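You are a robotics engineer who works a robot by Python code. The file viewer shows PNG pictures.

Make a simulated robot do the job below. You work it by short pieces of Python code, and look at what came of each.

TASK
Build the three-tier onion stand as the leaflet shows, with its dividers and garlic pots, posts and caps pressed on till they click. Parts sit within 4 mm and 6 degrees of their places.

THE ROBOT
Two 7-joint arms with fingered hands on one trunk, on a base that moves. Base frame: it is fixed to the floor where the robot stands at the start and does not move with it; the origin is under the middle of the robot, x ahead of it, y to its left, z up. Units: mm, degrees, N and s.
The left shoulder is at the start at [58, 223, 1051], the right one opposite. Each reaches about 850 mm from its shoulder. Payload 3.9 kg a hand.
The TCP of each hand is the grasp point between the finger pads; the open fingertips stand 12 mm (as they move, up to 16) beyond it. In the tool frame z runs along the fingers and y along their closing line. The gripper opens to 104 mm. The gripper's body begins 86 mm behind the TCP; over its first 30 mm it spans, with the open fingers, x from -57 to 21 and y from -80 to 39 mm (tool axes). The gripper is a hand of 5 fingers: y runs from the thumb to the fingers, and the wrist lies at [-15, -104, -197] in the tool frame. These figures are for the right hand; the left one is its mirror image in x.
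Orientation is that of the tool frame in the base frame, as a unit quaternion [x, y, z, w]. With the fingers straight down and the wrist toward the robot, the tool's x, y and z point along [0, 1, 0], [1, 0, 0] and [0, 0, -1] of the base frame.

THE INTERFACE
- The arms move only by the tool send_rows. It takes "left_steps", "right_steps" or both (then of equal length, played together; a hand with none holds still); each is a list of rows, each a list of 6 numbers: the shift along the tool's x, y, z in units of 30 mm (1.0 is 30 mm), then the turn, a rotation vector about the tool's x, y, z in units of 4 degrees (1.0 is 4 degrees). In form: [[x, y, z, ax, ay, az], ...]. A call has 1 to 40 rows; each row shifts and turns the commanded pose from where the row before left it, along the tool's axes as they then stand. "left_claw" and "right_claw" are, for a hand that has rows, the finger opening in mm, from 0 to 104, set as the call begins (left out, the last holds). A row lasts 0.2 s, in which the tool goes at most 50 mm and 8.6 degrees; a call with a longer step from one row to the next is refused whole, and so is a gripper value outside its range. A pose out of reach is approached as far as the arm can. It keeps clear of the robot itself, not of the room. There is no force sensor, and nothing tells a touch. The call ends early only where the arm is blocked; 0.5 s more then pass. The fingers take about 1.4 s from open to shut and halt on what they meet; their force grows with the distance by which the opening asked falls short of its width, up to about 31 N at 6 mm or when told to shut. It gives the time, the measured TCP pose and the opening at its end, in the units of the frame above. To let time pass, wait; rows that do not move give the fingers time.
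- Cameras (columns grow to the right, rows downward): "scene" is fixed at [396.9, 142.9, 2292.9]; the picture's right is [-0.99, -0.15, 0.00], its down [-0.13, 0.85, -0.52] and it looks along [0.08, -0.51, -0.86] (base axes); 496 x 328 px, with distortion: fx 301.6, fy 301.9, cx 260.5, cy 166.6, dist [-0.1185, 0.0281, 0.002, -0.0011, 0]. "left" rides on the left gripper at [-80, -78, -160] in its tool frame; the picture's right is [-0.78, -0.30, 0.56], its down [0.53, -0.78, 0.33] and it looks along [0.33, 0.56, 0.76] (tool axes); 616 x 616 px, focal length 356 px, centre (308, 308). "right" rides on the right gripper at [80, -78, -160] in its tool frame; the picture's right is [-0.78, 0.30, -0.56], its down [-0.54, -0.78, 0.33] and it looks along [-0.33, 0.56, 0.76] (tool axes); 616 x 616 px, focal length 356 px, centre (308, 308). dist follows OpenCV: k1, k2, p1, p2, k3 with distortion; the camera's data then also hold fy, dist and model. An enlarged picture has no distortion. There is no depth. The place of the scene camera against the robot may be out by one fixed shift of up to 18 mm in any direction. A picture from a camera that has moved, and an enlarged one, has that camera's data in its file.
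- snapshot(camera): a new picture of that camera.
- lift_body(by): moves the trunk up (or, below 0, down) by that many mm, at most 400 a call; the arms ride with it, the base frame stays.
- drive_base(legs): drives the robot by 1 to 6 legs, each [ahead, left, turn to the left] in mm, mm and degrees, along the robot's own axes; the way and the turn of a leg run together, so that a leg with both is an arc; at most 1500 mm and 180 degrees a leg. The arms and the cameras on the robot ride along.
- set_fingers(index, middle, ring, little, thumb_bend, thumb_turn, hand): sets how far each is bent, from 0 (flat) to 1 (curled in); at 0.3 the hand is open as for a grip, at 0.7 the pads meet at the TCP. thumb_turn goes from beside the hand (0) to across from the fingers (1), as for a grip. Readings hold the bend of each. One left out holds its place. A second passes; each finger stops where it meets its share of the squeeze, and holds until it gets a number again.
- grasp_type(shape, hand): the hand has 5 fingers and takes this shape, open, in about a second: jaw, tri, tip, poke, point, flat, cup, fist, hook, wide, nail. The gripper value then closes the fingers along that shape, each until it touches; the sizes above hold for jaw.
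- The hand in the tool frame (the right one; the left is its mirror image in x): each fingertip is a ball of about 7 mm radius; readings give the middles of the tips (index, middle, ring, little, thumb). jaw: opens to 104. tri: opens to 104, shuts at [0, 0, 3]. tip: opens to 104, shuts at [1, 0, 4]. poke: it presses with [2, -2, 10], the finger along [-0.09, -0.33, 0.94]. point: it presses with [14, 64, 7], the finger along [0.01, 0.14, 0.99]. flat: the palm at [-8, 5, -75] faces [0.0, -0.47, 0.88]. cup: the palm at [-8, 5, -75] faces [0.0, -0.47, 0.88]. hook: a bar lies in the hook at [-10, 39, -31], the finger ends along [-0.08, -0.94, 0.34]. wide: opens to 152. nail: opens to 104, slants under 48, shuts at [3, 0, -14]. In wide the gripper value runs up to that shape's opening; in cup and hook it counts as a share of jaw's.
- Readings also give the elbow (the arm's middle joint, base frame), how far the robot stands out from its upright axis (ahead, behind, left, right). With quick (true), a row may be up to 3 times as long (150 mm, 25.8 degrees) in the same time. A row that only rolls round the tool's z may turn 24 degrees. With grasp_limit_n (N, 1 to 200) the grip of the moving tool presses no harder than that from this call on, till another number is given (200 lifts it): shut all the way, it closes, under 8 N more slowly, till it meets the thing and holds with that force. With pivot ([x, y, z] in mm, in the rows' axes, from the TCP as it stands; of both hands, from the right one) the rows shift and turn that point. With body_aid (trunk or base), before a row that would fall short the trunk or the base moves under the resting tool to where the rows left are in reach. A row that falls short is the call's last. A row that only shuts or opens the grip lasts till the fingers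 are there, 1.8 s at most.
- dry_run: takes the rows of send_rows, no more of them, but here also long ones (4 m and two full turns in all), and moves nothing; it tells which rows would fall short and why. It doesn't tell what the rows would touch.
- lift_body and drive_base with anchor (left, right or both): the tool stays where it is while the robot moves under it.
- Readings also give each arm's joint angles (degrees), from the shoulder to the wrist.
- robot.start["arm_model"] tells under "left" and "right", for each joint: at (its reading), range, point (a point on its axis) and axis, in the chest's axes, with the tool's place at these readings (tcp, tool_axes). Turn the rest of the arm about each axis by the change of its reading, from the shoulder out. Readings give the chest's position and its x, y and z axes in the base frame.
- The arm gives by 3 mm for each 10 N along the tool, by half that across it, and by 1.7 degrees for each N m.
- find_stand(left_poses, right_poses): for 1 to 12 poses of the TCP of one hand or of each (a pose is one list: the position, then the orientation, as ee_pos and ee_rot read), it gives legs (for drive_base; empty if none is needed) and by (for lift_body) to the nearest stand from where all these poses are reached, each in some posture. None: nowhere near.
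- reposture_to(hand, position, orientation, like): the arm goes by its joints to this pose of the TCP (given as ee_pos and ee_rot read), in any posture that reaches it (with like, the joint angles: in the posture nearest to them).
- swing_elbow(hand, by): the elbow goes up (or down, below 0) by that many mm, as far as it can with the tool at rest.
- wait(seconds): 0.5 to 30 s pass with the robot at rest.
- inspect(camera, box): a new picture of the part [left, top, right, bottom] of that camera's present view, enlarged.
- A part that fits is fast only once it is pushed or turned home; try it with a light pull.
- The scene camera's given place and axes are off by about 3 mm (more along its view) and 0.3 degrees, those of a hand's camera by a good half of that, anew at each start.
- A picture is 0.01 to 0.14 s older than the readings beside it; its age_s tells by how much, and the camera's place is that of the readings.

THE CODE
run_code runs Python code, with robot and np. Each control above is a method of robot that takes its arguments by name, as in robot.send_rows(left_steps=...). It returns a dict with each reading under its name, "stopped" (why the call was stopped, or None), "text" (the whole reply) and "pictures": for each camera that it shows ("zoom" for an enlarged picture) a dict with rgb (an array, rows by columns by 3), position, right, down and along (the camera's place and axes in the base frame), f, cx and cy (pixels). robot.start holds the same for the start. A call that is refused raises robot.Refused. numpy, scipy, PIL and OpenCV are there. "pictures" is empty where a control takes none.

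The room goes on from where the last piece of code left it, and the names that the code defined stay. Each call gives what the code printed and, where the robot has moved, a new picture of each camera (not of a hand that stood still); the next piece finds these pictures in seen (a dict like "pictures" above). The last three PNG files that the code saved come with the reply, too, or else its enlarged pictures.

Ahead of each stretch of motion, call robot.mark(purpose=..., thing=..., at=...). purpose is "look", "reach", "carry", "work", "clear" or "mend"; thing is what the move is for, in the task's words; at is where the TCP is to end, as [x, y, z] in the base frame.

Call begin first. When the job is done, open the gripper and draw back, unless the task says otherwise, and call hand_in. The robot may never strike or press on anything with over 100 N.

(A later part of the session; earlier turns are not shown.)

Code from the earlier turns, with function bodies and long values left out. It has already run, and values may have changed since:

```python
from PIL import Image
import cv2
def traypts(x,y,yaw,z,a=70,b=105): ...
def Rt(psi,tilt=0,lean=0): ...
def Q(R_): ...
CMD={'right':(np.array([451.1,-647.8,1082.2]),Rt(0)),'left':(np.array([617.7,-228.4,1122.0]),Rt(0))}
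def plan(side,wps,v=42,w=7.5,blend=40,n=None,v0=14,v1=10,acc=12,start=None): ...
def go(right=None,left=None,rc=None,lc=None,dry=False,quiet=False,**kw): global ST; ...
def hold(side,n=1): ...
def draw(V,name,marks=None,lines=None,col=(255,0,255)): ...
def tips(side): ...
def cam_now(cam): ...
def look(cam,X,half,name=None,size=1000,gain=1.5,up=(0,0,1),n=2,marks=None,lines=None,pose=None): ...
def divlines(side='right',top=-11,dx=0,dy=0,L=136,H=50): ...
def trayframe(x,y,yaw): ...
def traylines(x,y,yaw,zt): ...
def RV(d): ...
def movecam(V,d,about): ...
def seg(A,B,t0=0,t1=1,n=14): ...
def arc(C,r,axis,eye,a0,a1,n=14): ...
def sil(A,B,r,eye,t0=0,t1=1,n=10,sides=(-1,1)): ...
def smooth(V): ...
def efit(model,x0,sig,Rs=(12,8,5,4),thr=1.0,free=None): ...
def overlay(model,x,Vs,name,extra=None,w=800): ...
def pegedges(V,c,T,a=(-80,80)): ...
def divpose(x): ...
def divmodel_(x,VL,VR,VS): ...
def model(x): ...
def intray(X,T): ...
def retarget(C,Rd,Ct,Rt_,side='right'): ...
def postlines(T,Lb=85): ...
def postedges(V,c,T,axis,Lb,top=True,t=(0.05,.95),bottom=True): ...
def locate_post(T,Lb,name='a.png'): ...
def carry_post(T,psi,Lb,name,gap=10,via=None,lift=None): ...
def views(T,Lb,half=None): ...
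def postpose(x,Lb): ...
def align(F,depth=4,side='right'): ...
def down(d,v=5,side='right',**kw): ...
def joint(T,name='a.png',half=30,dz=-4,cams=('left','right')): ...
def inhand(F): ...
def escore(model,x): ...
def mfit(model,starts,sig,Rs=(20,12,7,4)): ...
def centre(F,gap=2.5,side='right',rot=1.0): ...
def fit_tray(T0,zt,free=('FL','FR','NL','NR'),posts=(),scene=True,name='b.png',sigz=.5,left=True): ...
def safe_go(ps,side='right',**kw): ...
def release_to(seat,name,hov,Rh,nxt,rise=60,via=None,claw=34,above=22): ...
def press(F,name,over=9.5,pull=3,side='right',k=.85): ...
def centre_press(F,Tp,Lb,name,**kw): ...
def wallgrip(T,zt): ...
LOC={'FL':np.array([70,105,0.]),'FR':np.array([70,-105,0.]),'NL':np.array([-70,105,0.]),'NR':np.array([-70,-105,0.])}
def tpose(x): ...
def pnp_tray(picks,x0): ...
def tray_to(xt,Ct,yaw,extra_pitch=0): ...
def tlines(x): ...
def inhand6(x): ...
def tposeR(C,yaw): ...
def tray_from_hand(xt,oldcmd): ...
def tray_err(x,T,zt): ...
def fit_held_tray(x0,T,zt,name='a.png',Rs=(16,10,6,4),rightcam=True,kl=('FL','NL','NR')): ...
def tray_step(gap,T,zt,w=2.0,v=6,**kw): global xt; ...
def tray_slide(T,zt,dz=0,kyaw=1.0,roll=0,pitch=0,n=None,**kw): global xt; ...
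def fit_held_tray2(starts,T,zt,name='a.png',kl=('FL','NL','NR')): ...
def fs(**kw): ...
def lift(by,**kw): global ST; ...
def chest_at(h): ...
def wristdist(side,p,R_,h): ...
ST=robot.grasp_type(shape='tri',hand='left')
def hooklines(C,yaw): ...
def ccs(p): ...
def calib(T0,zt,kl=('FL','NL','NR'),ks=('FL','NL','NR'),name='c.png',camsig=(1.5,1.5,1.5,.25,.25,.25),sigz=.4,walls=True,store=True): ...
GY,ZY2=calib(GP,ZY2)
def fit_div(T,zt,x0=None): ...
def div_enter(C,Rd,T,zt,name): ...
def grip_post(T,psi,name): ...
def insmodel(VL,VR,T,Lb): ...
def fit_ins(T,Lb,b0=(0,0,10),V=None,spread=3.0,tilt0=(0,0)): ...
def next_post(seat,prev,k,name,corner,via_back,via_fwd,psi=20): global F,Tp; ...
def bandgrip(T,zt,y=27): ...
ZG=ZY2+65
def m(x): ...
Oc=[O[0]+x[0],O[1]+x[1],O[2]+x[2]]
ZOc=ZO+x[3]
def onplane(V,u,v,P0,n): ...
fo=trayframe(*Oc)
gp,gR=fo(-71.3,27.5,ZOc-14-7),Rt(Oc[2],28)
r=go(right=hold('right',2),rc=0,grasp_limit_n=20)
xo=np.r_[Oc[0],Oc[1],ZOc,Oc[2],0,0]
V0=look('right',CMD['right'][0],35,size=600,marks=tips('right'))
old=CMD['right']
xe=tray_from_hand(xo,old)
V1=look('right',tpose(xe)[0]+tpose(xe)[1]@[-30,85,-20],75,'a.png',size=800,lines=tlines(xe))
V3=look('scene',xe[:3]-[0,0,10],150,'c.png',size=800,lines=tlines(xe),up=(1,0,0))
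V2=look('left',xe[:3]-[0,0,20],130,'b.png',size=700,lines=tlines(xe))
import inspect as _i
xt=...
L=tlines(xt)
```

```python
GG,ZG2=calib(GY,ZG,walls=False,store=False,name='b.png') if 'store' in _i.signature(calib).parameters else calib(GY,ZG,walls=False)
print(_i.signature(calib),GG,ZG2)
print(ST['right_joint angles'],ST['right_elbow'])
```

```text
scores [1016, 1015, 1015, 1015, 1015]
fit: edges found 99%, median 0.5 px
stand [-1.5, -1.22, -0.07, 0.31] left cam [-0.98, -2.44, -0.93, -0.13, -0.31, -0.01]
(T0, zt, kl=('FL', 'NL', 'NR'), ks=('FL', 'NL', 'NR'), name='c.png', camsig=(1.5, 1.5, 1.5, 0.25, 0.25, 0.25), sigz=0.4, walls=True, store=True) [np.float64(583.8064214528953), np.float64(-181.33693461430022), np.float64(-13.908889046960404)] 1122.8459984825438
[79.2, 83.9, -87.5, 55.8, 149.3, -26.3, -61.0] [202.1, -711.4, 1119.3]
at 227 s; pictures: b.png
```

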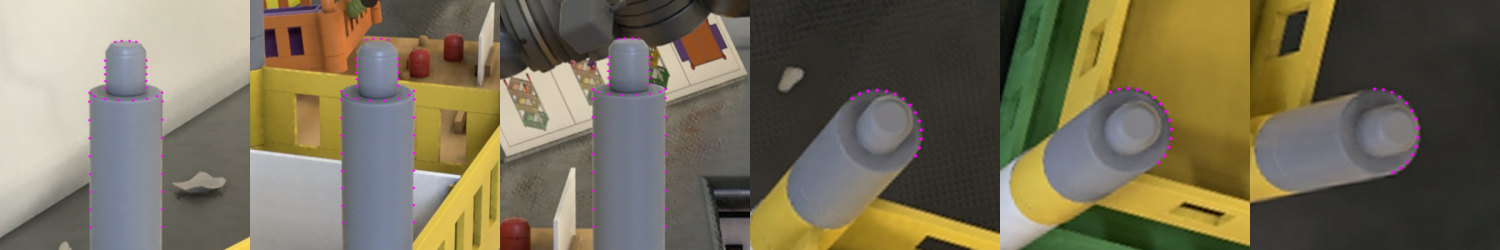

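```python
GG,ZG2=calib(GY,ZG,walls=False,store=True,name=None)
GG,ZG2=calib(GG,ZG2,walls=False,store=False,name=None)
print(GG,ZG2)
C,Rm=tpose(xt)
w1=tray_to(xt,[C[0]-3,C[1]+3,C[2]+70],-5)
w2=tray_to(xt,[655,-560,1235],-10)
w3=tray_to(xt,[GG[0],GG[1]-30,ZG2+68+40],GG[2])
w4=tray_to(xt,[GG[0],GG[1],ZG2+68+22],GG[2])
for w in (w1,w2,w3,w4):print(w[0])
ps=plan('right',[w1,w2,w3,w4],v=30,w=3,blend=[50,110,18],v0=8,v1=5,acc=5)
print(len(ps))
for p,R_ in ps:
    D=R_@CMD['right'][1].T;Cc=p+D@(C-CMD['right'][0]);print(p,Cc,'bottom',min((Cc+D@Rm@(v-[0,0,68]))[2] for v in LOC.values()).round(0))
go(right=ps,dry=True)
```

```text
scores [1024, 1017, 1017, 1017, 1016]
fit: edges found 99%, median 0.5 px
stand [-1.47, -1.22, -0.07, 0.18] left cam [-0.52, -2.88, 1.41, 0.14, -0.07, -0.01]
scores [1033, 1033, 1033, 1033, 1029]
fit: edges found 99%, median 0.5 px
stand [-0.03, 0.03, -0.02, 0.2] left cam [0.3, 0.11, 0.33, 0.01, 0.02, -0.04]
[np.float64(583.8030842501277), np.float64(-181.30472274223885), np.float64(-13.922532866955654)] 1122.9193271005838
[ 638.  -872.5  996.2]
[ 589.2 -519.4 1212.1]
[ 520.9 -166.3 1208. ]
[ 520.9 -136.3 1190. ]
34
[ 638.5 -875.2  942.5] [ 709.8 -909.9  957.4] bottom 880.0
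[ 638.4 -874.6  954. ] [ 709.3 -909.3  970.7] bottom 895.0
[ 638.2 -873.7  969.9] [ 708.5 -908.4  988.9] bottom 916.0
[ 637.3 -867.3  990.9] [ 706.8 -902.1 1012.7] bottom 943.0
[ 634.8 -849.1 1010.4] [ 703.7 -884.2 1033.3] bottom 965.0
[ 631.3 -824.3 1025.7] [ 700.  -859.8 1048.6] bottom 981.0
[ 627.9 -799.4 1040.9] [ 696.4 -835.4 1063.8] bottom 996.0
[ 624.5 -774.5 1056.1] [ 692.7 -810.9 1079. ] bottom 1011.0
[ 621.  -749.6 1071.3] [ 689.  -786.4 1094.2] bottom 1026.0
[ 617.6 -724.7 1086.5] [ 685.4 -762.  1109.5] bottom 1041.0
[ 614.1 -699.9 1101.7] [ 681.7 -737.5 1124.7] bottom 1057.0
[ 610.7 -675.  1117. ] [ 678.  -713.  1139.9] bottom 1072.0
[ 607.3 -650.1 1132.2] [ 674.3 -688.6 1155.1] bottom 1087.0
[ 603.8 -625.2 1147.4] [ 670.7 -664.1 1170.3] bottom 1102.0
[ 600.3 -600.2 1162.4] [ 666.9 -639.5 1185.3] bottom 1117.0
[ 596.5 -574.4 1175.7] [ 662.9 -614.1 1198.6] bottom 1131.0
[ 592.4 -547.6 1187.1] [ 658.5 -587.8 1210. ] bottom 1142.0
[ 587.9 -520.1 1196.3] [ 653.7 -560.7 1219.2] bottom 1151.0
[ 583.1 -492.  1203.2] [ 648.7 -532.9 1226.2] bottom 1158.0
[ 578.1 -463.4 1207.9] [ 643.4 -504.8 1230.9] bottom 1163.0
[ 572.7 -434.7 1210.4] [ 637.9 -476.4 1233.3] bottom 1165.0
[ 567.2 -405.8 1210.8] [ 632.1 -447.9 1233.7] bottom 1166.0
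[ 561.7 -377.  1210.4] [ 626.3 -419.4 1233.4] bottom 1165.0
[ 556.1 -348.2 1210.1] [ 620.5 -391.  1233. ] bottom 1165.0
[ 550.5 -319.4 1209.8] [ 614.7 -362.5 1232.7] bottom 1165.0
[ 544.9 -290.5 1209.4] [ 608.9 -334.  1232.4] bottom 1164.0
[ 539.4 -261.7 1209.1] [ 603.1 -305.5 1232. ] bottom 1164.0
[ 533.8 -232.9 1208.8] [ 597.3 -277.1 1231.7] bottom 1164.0
[ 528.4 -204.8 1208.5] [ 591.6 -249.4 1231.4] bottom 1163.0
[ 523.8 -181.  1208.1] [ 586.8 -225.8 1231. ] bottom 1163.0
[ 521.3 -162.2 1204.3] [ 584.2 -207.2 1227.2] bottom 1159.0
[ 520.9 -149.1 1197.7] [ 583.8 -194.1 1220.6] bottom 1153.0
[ 520.9 -140.6 1192.6] [ 583.8 -185.7 1215.5] bottom 1148.0
[ 520.9 -136.3 1190. ] [ 583.8 -181.3 1212.9] bottom 1145.0
34 rows: every row is in reach
right fingertips at the last pose, as now bent (base frame): [[532.0, -128.0, 1191.0], [526.0, -152.0, 1191.0], [476.0, -148.0, 1243.0], [469.0, -159.0, 1246.0], [517.0, -136.0, 1185.0]]
at 227 s; pictures: scene, 1007_zoom.png, 1008_zoom.png, 1009_zoom.png
```

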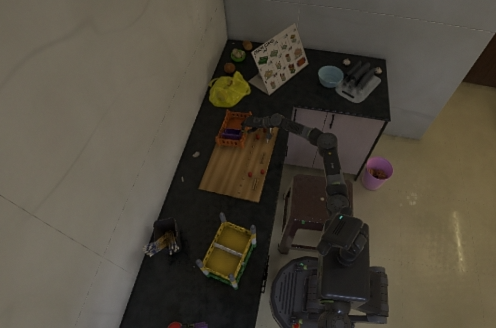

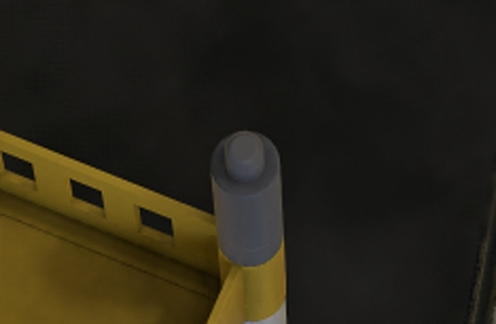

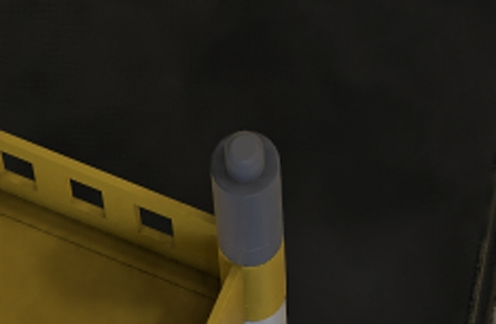

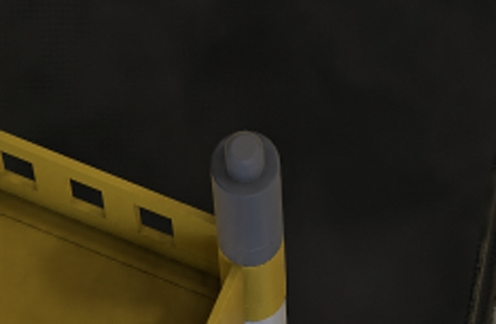

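```python
robot.mark(purpose='carry',thing='orange tray',at=[520.9,-136.3,1144.0])
old=CMD['right']
w1b=tray_to(xt,[703,-885,1030],-5.2)
safe_go(plan('right',[tray_to(xt,[C[0]-1,C[1]+1,C[2]+55],-4.5),w1b],v=18,w=2,blend=25,v0=7,v1=7,acc=5))
xe=tray_from_hand(xt,old);print(xe,ST['right_fingertips'],ST['right_grip_width'])
Ce,Rme=tpose(xe)
V1=look('right',Ce+[-10,60,-30],110,size=800);V3=look('scene',Ce-[0,0,20],150,size=800,up=(1,0,0),n=3);V2=look('left',Ce-[0,0,30],125,size=800)
L=tlines(xe)
Image.fromarray(np.concatenate([cv2.resize(draw(V,None,lines=L),(640,640),interpolation=cv2.INTER_AREA) for V in (V1,V3,V2)],1)).save('a.png')
```

```text
t 228.9 8 rows
right cmd [ 634.  -850.  1007.1] meas-cmd [-1.1 -0.3 -0.1] rot(base) [-0.06, 0.08, 0.03] w 0.0 q [80.5, 91.7, -81.0, 71.3, 134.2, -19.8, -47.2] el [157.6, -714.0, 1132.1]
[ 703.  -885.  1030.    -5.2   -0.    -0. ] [[7.7, 6.6, 4.2], [-6.5, 6.1, 4.3], [-25.2, -3.7, -66.1], [-36.7, -6.7, -69.5], [0.5, -6.9, 1.2]] 0.0
at 229 s; pictures: scene, right, a.png
```

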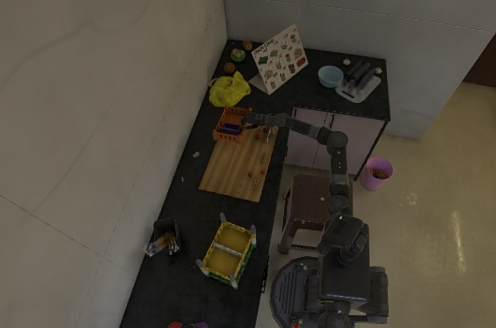

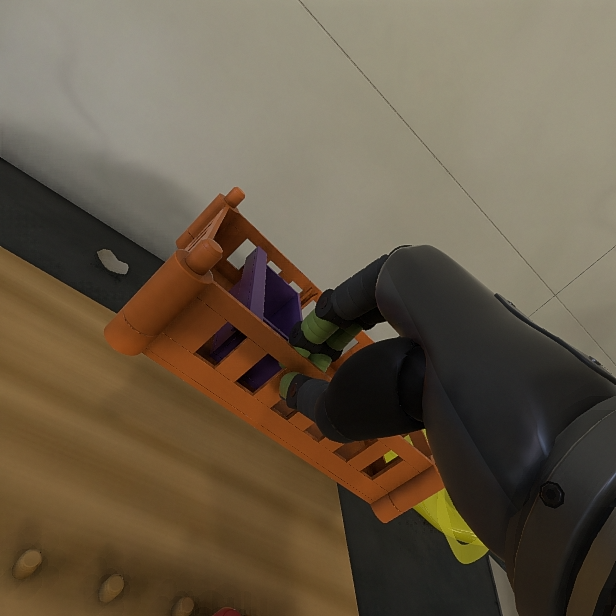

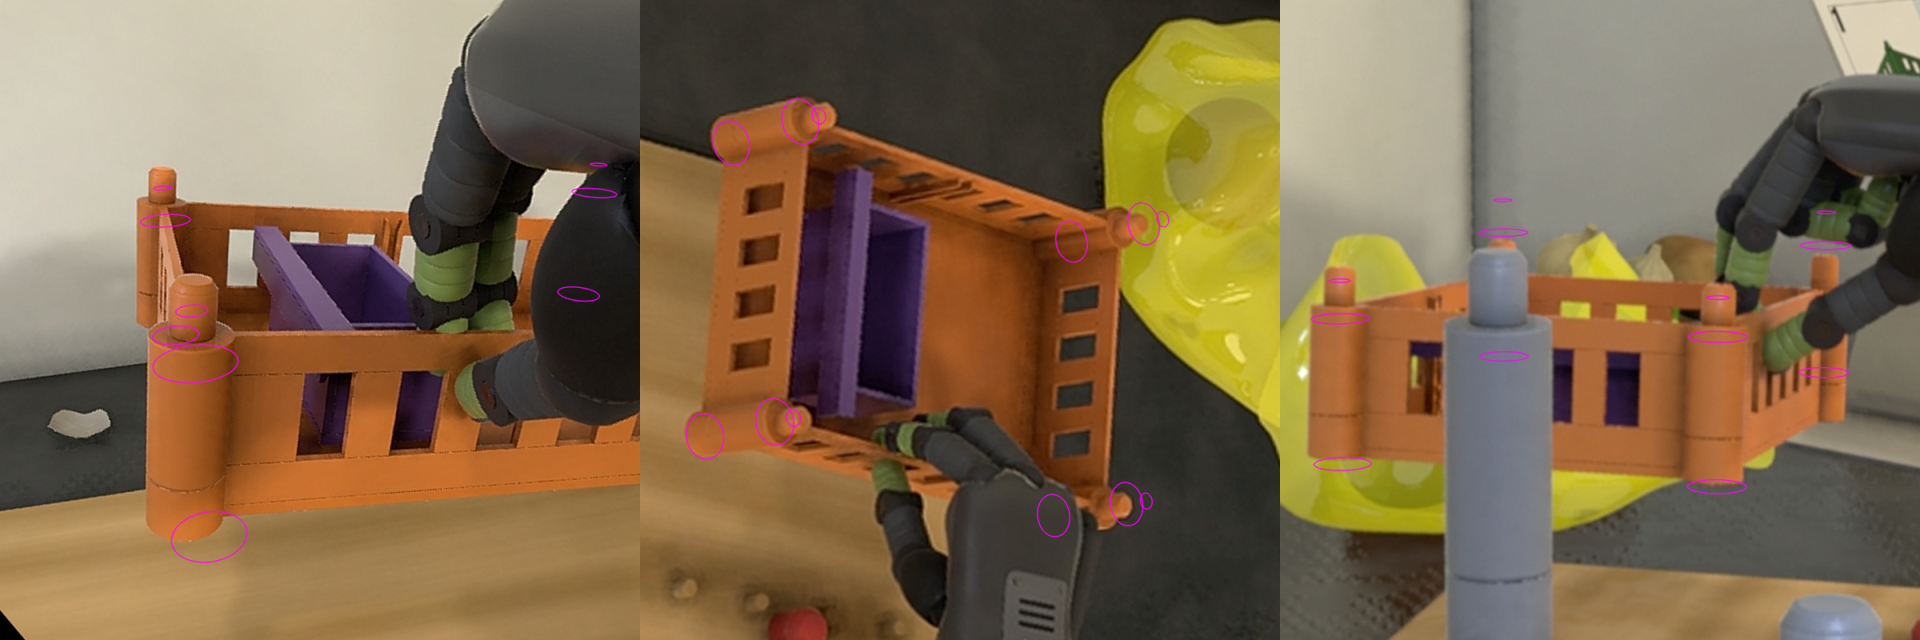

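```python
s=1.25
pk=lambda d:{k:np.array(v)*s for k,v in d.items()}
xt=pnp_tray([(V1,pk({'FL':(162,168),'NL':(193,279)})),(V3,pk({'FL':(185,116),'FR':(498,224),'NL':(161,419),'NR':(483,505)})),(V2,pk({'FL':(60,268),'NL':(438,285),'NR':(545,254),'FR':(223,240)}))],xe)
inhand6(xt)
V4=look('right',CMD['right'][0],40,size=700);V5=look('left',CMD['right'][0],45,size=700)
L=tlines(xt)
Image.fromarray(np.concatenate([cv2.resize(draw(V,None,lines=L),(640,640),interpolation=cv2.INTER_AREA) for V in (V1,V3,V2)],1)).save('a.png')
Image.fromarray(np.concatenate([draw(V,None) for V in (V4,V5)],1)).save('b.png')
print(ST['right_bend'])
```

```text
pose [ 703.  -884.7 1024.7   -5.1    6.4    0.2] res 7.8
{'FL': array([ 782. , -787. , 1036.1]), 'FR': array([ 763.4, -994.8, 1012.7]), 'NL': array([ 642.6, -774.5, 1036.7]), 'NR': array([ 623.9, -982.4, 1013.3])}
TCP in tray frame [-71.7  26.2 -20.9] tips [[-63.8, 33.7, -21.7], [-64.4, 19.6, -20.1], [-76.7, 26.1, -25.9]]
tool axes in tray [[0.02, 0.99, -0.14], [0.82, 0.07, 0.56], [0.57, -0.13, -0.81]]
[0.7, 0.7, 1.0, 1.0, 0.7, 1.0]
at 229 s; pictures: a.png, b.png
```

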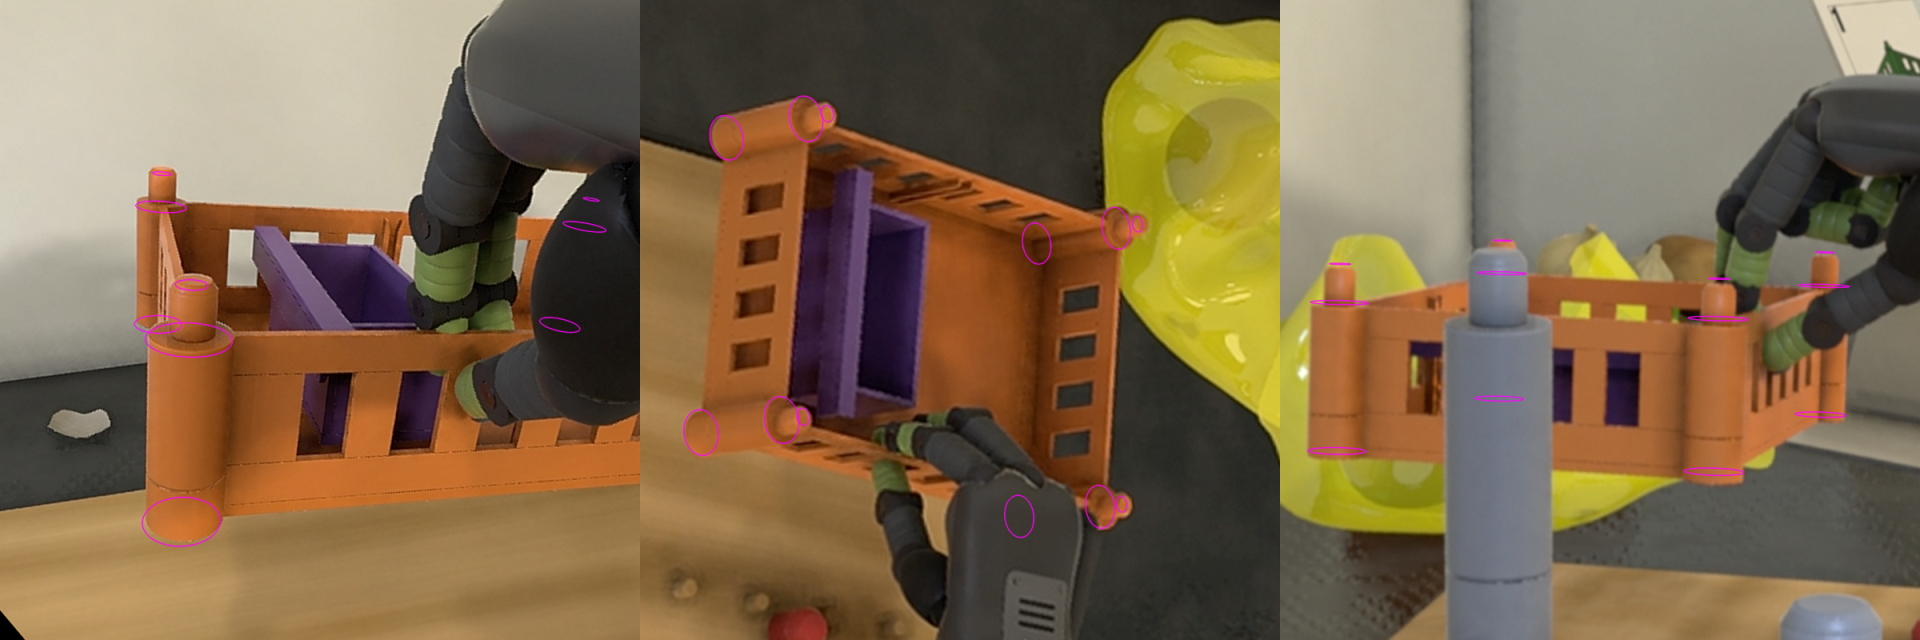

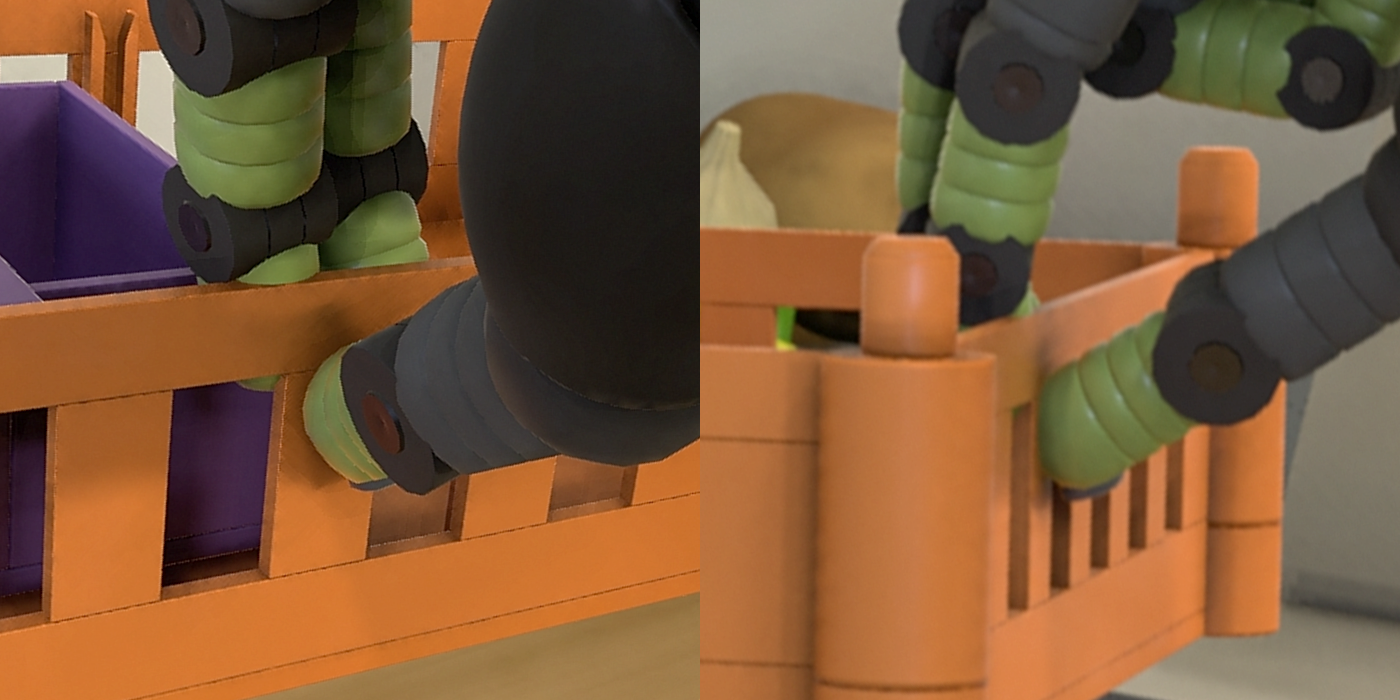

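```python
V4o,V1o=V4,V1;RAWo=look('right',CMD['right'][0]+[20,40,-10],80,size=700)
old=CMD['right']
safe_go(plan('right',[tray_to(xt,[682,-740,1100],-7.5)],v=26,w=2,v0=8,v1=8,acc=6))
xe=tray_from_hand(xt,old);print(xe,ST['right_fingertips'],ST['right_grip_width'])
Ce,Rme=tpose(xe)
V1=look('right',Ce+[-10,60,-30],110,size=800);V3=look('scene',Ce-[0,0,20],150,size=800,up=(1,0,0),n=3);V2=look('left',Ce-[0,0,30],125,size=800)
L=tlines(xe)
Image.fromarray(np.concatenate([cv2.resize(draw(V,None,lines=L),(640,640),interpolation=cv2.INTER_AREA) for V in (V1,V3,V2)],1)).save('a.png')
```

```text
t 231.5 10 rows
right cmd [ 614.3 -704.7 1079.1] meas-cmd [ 0.6  1.6 -0.1] rot(base) [0.28, 0.27, 0.06] w 0.8 q [81.1, 98.8, -68.1, 109.5, 54.7, -34.1, 33.8] el [120.3, -715.0, 1144.2]
[ 682.  -740.  1100.    -7.5   -0.    -0. ] [[6.0, 6.9, 3.5], [-7.8, 7.3, 3.9], [-25.2, -3.7, -66.1], [-36.7, -6.7, -69.5], [-0.2, -5.6, 3.0]] 0.8
at 231 s; pictures: scene, right, a.png
```

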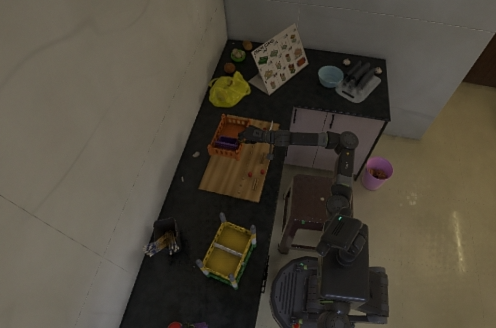

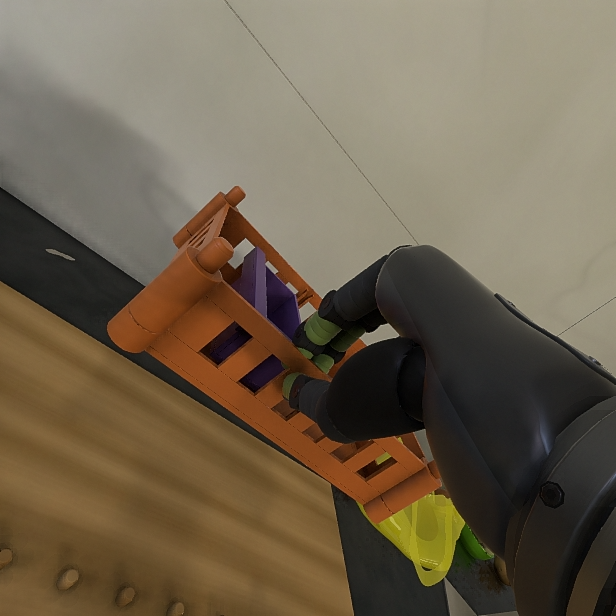

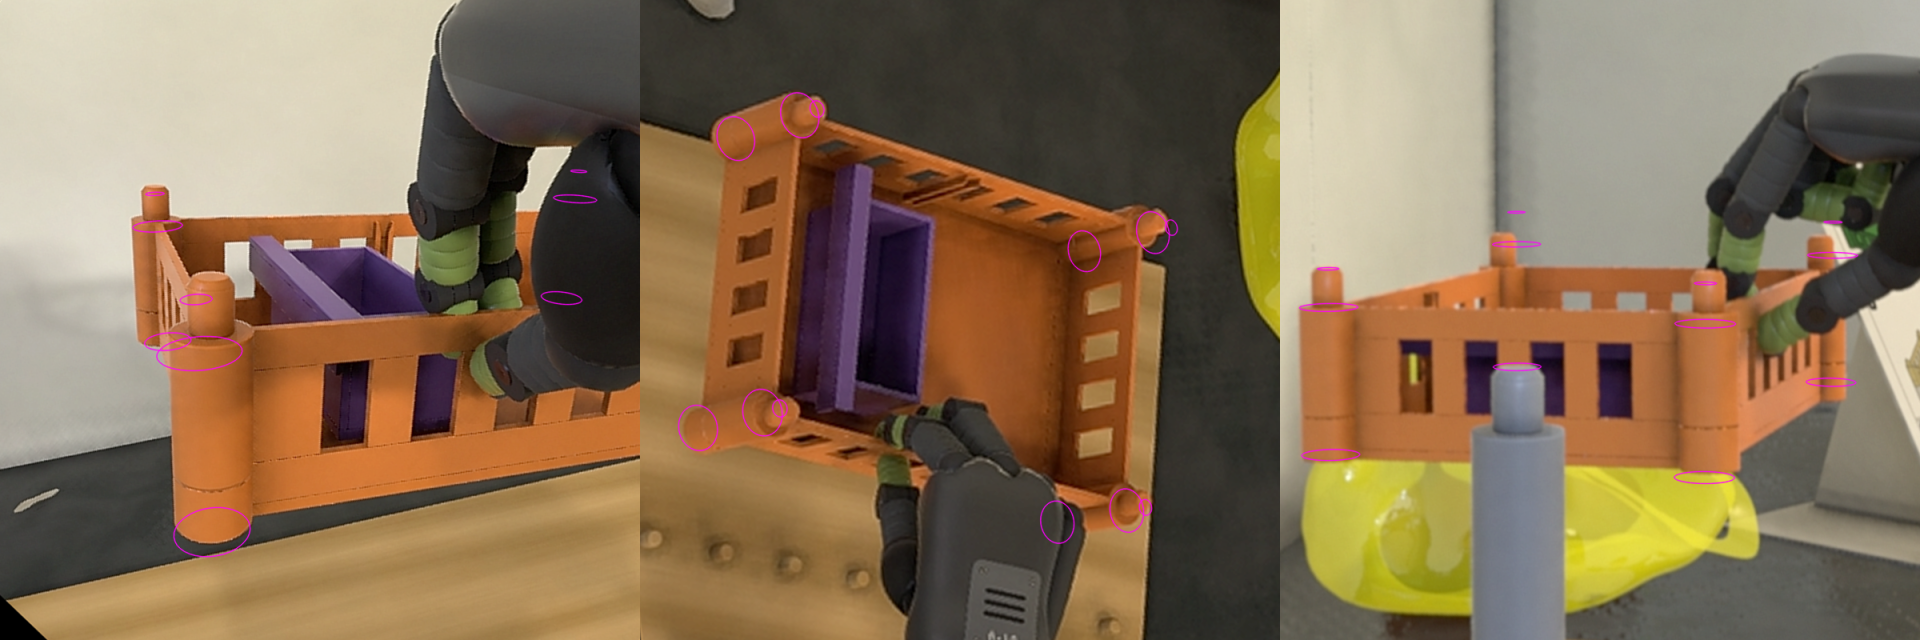

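```python
xt=pnp_tray([(V1,pk({'FL':(155,187),'NL':(210,276)})),(V3,pk({'FL':(177,106),'FR':(517,219),'NL':(147,410),'NR':(498,507)})),(V2,pk({'FL':(47,269),'NL':(428,271),'NR':(540,237),'FR':(223,233)}))],xe)
inhand6(xt)
V4=look('right',CMD['right'][0],40,size=700);V5=look('left',CMD['right'][0],45,size=700)
Image.fromarray(np.concatenate([draw(V,None) for V in (V4,V5)],1)).save('b.png')
```

```text
pose [ 684.4 -741.3 1097.3   -6.1    3.2    1.2] res 9.1
{'FL': array([ 765.2, -644.5, 1101.5]), 'FR': array([ 742.8, -853. , 1090. ]), 'NL': array([ 626. , -629.7, 1104.6]), 'NR': array([ 603.6, -838.2, 1093. ])}
TCP in tray frame [-73.2  27.9 -21.4] tips [[-65.3, 33.7, -21.3], [-65.3, 20.1, -18.7], [-76.0, 26.7, -26.9]]
tool axes in tray [[0.05, 0.98, -0.2], [0.81, 0.08, 0.58], [0.58, -0.19, -0.79]]
at 231 s; pictures: b.png
```

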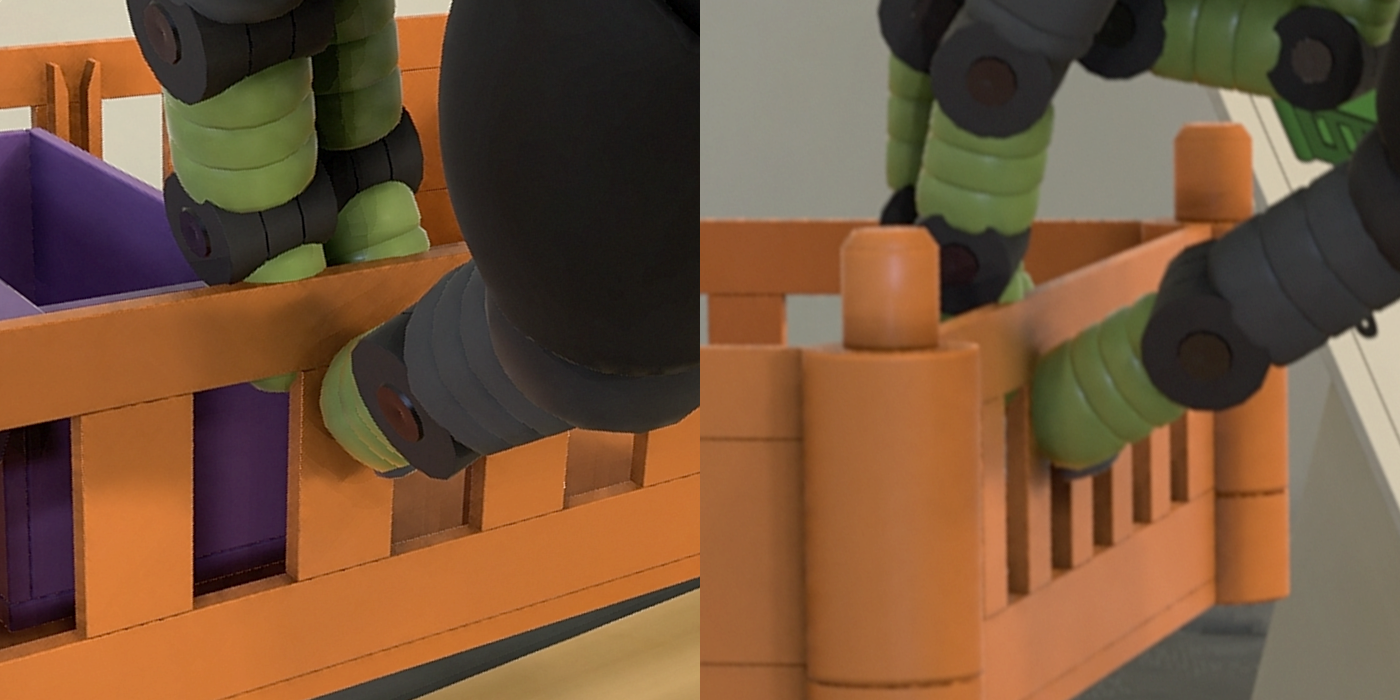

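```python
def tray_to2(xt,Ct,yaw,roll=0,pitch=0):
    C,Rm=tpose(xt);return retarget(C,Rm,np.array(Ct,float),tpose([0,0,0,yaw,roll,pitch])[1])
old=CMD['right'];C,Rm=tpose(xt)
ps=plan('right',[tray_to2(xt,[650,-530,1228],-10.5,-1,-.5),tray_to2(xt,[GG[0],GG[1]-35,ZG2+68+32],GG[2],-2,-.5),tray_to2(xt,[GG[0],GG[1],ZG2+68+18],GG[2],-2,-.5)],v=34,w=3,blend=[110,25],v0=8,v1=6,acc=6)
for p,R_ in ps:
    D=R_@old[1].T;Cc=p+D@(C-old[0]);print(p,Cc,'bottom',min((Cc+D@Rm@(v-[0,0,68]))[2] for v in LOC.values()).round(0))
safe_go(ps)
xe=tray_from_hand(xt,old);print(xe,ST['right_fingertips'],ST['right_grip_width'])
Ce,Rme=tpose(xe)
V1=look('right',Ce+[-10,60,-40],120,size=800);V3=look('scene',Ce-[0,0,20],150,size=800,up=(1,0,0),n=3);V2=look('left',Ce-[0,0,40],135,size=800)
L=tlines(xe)
Image.fromarray(np.concatenate([cv2.resize(draw(V,None,lines=L),(640,640),interpolation=cv2.INTER_AREA) for V in (V1,V3,V2)],1)).save('a.png')
```

```text
[ 613.3 -697.6 1083.2] [ 683.3 -734.3 1101.6] bottom 1027.0
[ 611.6 -685.8 1090.2] [ 681.4 -722.8 1108.8] bottom 1034.0
[ 609.2 -669.2 1099.9] [ 678.8 -706.5 1118.8] bottom 1045.0
[ 606.1 -647.9 1112.4] [ 675.4 -685.6 1131.8] bottom 1059.0
[ 602.4 -621.9 1127.8] [ 671.2 -660.  1147.6] bottom 1076.0
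[ 598.3 -593.9 1144.2] [ 666.7 -632.6 1164.6] bottom 1094.0
[ 594.2 -565.7 1160.2] [ 662.2 -604.8 1181.1] bottom 1112.0
[ 589.6 -536.4 1174. ] [ 657.2 -576.  1195.5] bottom 1127.0
[ 584.7 -506.2 1185.3] [ 651.8 -546.2 1207.3] bottom 1138.0
[ 579.3 -475.1 1194. ] [ 646.  -515.5 1216.5] bottom 1146.0
[ 573.5 -443.5 1199.9] [ 640.  -484.3 1222.4] bottom 1152.0
[ 567.4 -411.5 1203. ] [ 633.6 -452.8 1225.6] bottom 1155.0
[ 561.1 -379.5 1203.6] [ 627.  -421.1 1226.2] bottom 1155.0
[ 554.7 -347.4 1203. ] [ 620.3 -389.4 1225.7] bottom 1154.0
[ 548.2 -315.4 1202.5] [ 613.7 -357.7 1225.2] bottom 1154.0
[ 541.8 -283.3 1201.9] [ 607.  -326.  1224.7] bottom 1153.0
[ 535.3 -251.3 1201.3] [ 600.3 -294.3 1224.2] bottom 1152.0
[ 529.  -219.5 1200.8] [ 593.6 -262.9 1223.7] bottom 1152.0
[ 523.4 -191.9 1200.3] [ 587.9 -235.6 1223.2] bottom 1151.0
[ 520.1 -169.8 1197.7] [ 584.5 -213.7 1220.6] bottom 1148.0
[ 519.5 -153.6 1192.4] [ 583.8 -197.5 1215.4] bottom 1143.0
[ 519.5 -142.9 1188.2] [ 583.8 -186.8 1211.1] bottom 1139.0
[ 519.5 -137.4 1186. ] [ 583.8 -181.3 1208.9] bottom 1137.0
t 237.2 23 rows
right cmd [ 519.5 -137.4 1186. ] meas-cmd [ 1.1 -0.6  0.2] rot(base) [0.13, 0.12, 0.34] w 2.1 q [144.8, -1.2, -97.4, 111.0, 74.5, -109.7, 106.9] el [359.8, -362.2, 1382.8]
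[ 583.8 -181.3 1208.9  -13.9   -2.    -0.5] [[9.7, 5.8, 2.9], [-8.6, 6.8, 4.0], [-25.2, -3.7, -66.1], [-36.7, -6.7, -69.5], [-0.1, -6.4, 1.0]] 2.1
at 237 s; pictures: scene, right, a.png
```

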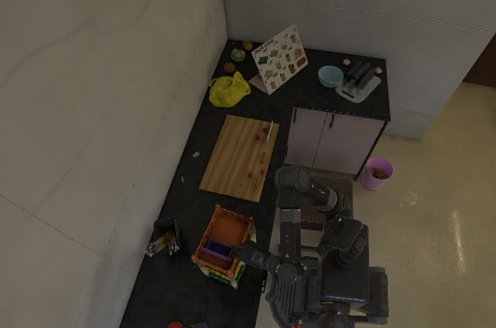

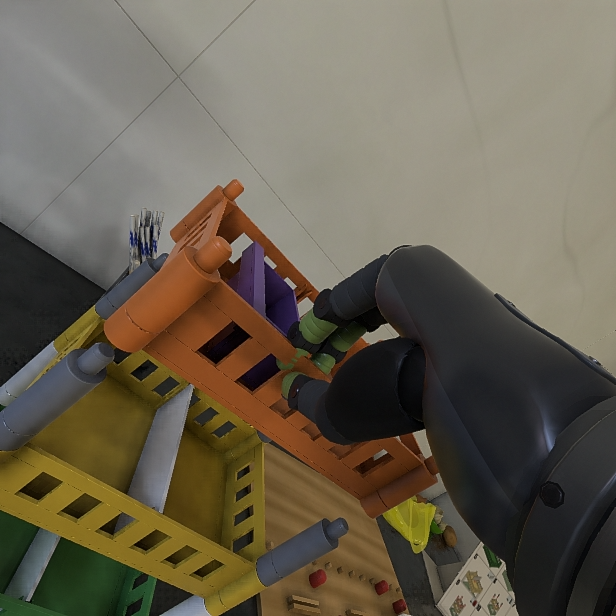

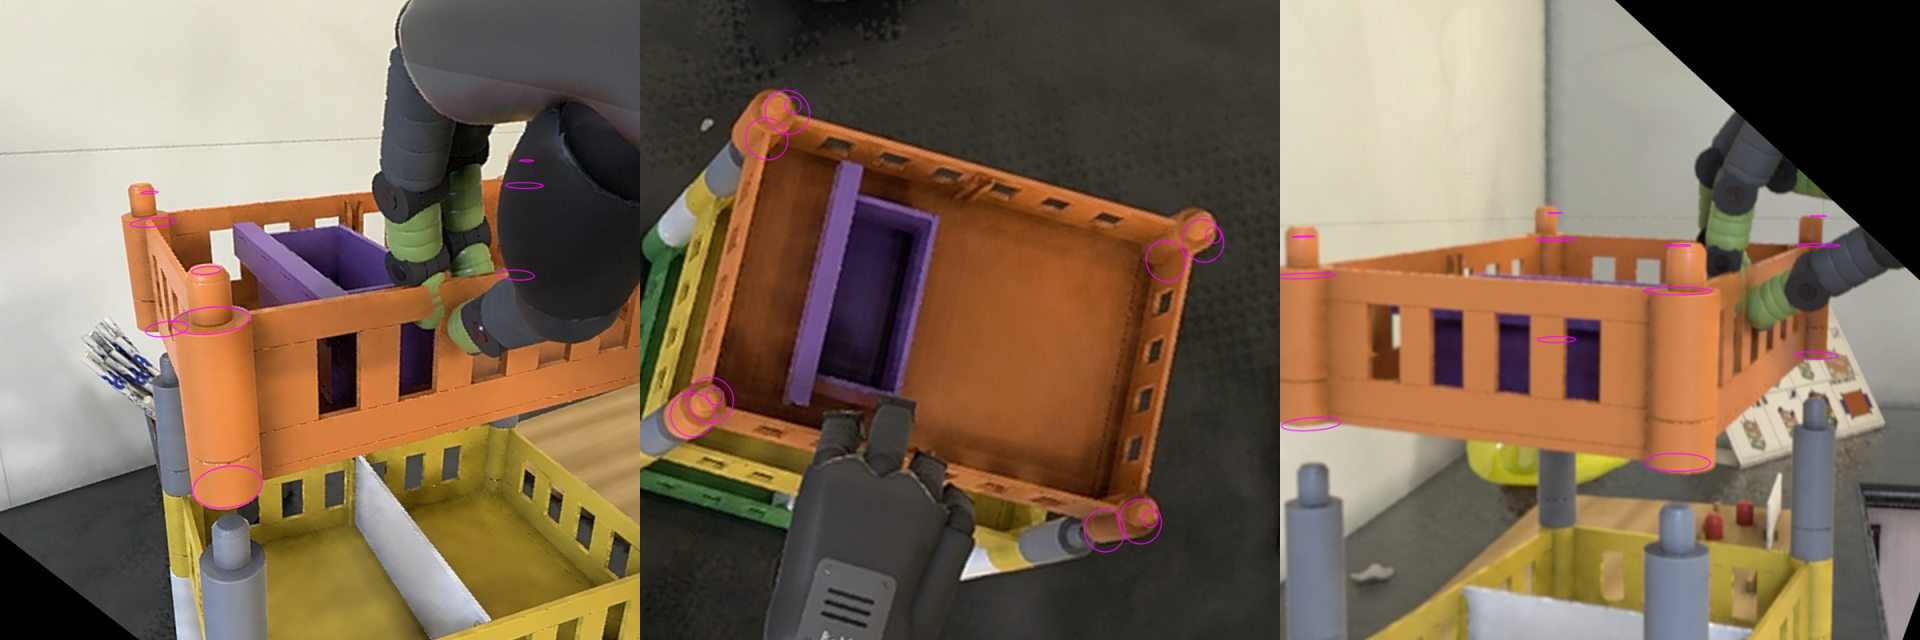

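```python
xt=pnp_tray([(V1,pk({'FL':(141,186),'NL':(207,272)})),(V3,pk({'FL':(139,103),'FR':(563,228),'NL':(68,399),'NR':(505,513)})),(V2,pk({'FL':(22,230),'NL':(406,245),'NR':(531,217),'FR':(267,208)}))],xe)
xt=fit_held_tray2([xt,(xt+xe)/2],GG,ZG2)
inhand6(xt)
V4=look('right',CMD['right'][0],40,size=700);V5=look('left',CMD['right'][0],45,size=700)
Image.fromarray(np.concatenate([draw(V,None) for V in (V4,V5)],1)).save('b.png')
```

```text
pose [ 584.4 -178.  1210.   -12.4   -1.7   -1.6] res 5.3
{'FL': array([ 675.3,  -90.5, 1208.7]), 'FR': array([ 630.1, -295.5, 1215. ]), 'NL': array([ 538.6,  -60.5, 1204.9]), 'NR': array([ 493.4, -265.5, 1211.2])}
scores [1152, 1152, 1148, 1148, 1147, 1147, 968, 952]
fit: edges found 96%, median 1.0 px
pose [584.68, -178.31, 1210.07, -12.02, -1.53, -1.5] socket-peg {'FL': [-0.6, 3.9, 18.2], 'FR': [6.1, 2.4, 23.8], 'NL': [-1.6, -0.7, 14.6], 'NR': [5.1, -2.2, 20.2]}
TCP in tray frame [-72.9  27.  -21.5] tips [[-65.8, 36.2, -22.5], [-65.7, 18.2, -19.1], [-77.6, 26.4, -25.9]]
tool axes in tray [[0.07, 0.98, -0.21], [0.82, 0.06, 0.56], [0.56, -0.21, -0.8]]
at 237 s; pictures: a.png, b.png
```

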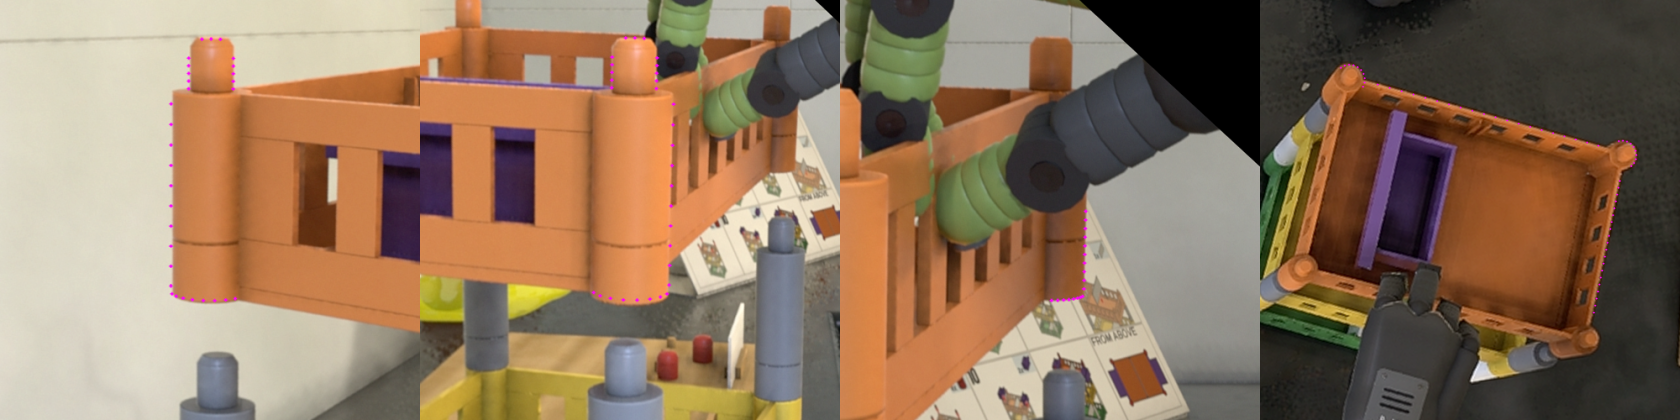

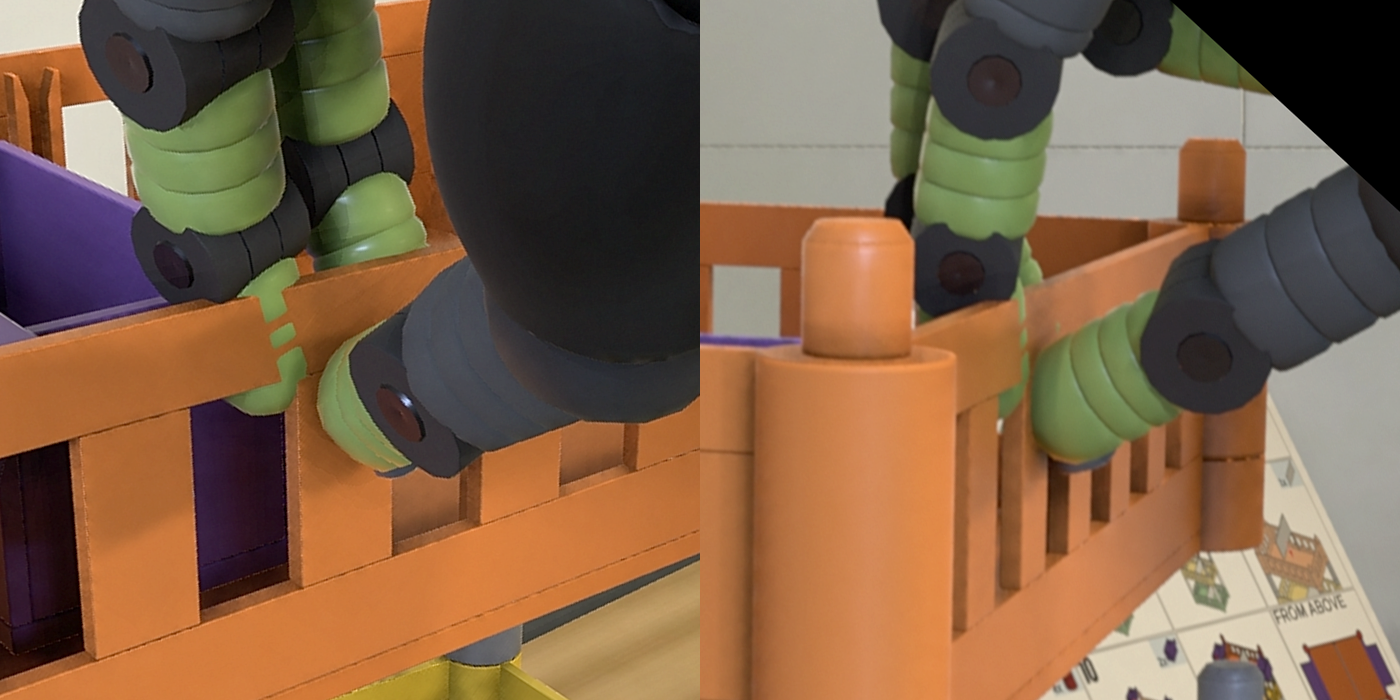

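```python
old=CMD['right']
safe_go(plan('right',[tray_to2(xt,[GG[0],GG[1],ZG2+68+4],GG[2])],v=6,w=1.0,v0=4,v1=3,acc=3))
xe=tray_from_hand(xt,old);print(ST['right_fingertips'],ST['right_grip_width'])
xt=fit_held_tray2([xe],GG,ZG2)
pts=traypts(*GG,ZG2)
Vs=[look('right',pts['NL']+[0,0,0],28,size=450),look('right',pts['FL']+[0,0,0],35,size=450),look('right',pts['NR']+[0,0,0],35,size=450),look('left',pts['NL'],28,size=450)]
Image.fromarray(np.concatenate([draw(V,None) for V in Vs],1)).save('b.png')
```

```text
t 238.2 4 rows
right cmd [ 519.6 -137.5 1173.4] meas-cmd [0.4 1.2 1. ] rot(base) [0.03, 0.17, -0.08] w 2.1 q [143.3, -2.1, -97.6, 110.4, 75.7, -110.7, 109.9] el [367.4, -358.8, 1374.7]
[[9.7, 5.8, 2.9], [-8.7, 7.0, 2.5], [-25.2, -3.7, -66.1], [-36.7, -6.7, -69.5], [-0.1, -6.4, 1.0]] 2.1
scores [1114, 1108, 1108, 1108, 1027, 699, 654]
fit: edges found 99%, median 1.1 px
pose [582.37, -181.75, 1195.58, -15.05, 0.05, -1.0] socket-peg {'FL': [1.4, -2.5, 6.0], 'FR': [-2.6, -1.5, 5.8], 'NL': [2.1, 0.1, 3.5], 'NR': [-1.9, 1.2, 3.4]}
at 238 s; pictures: scene, right, a.png, b.png
```

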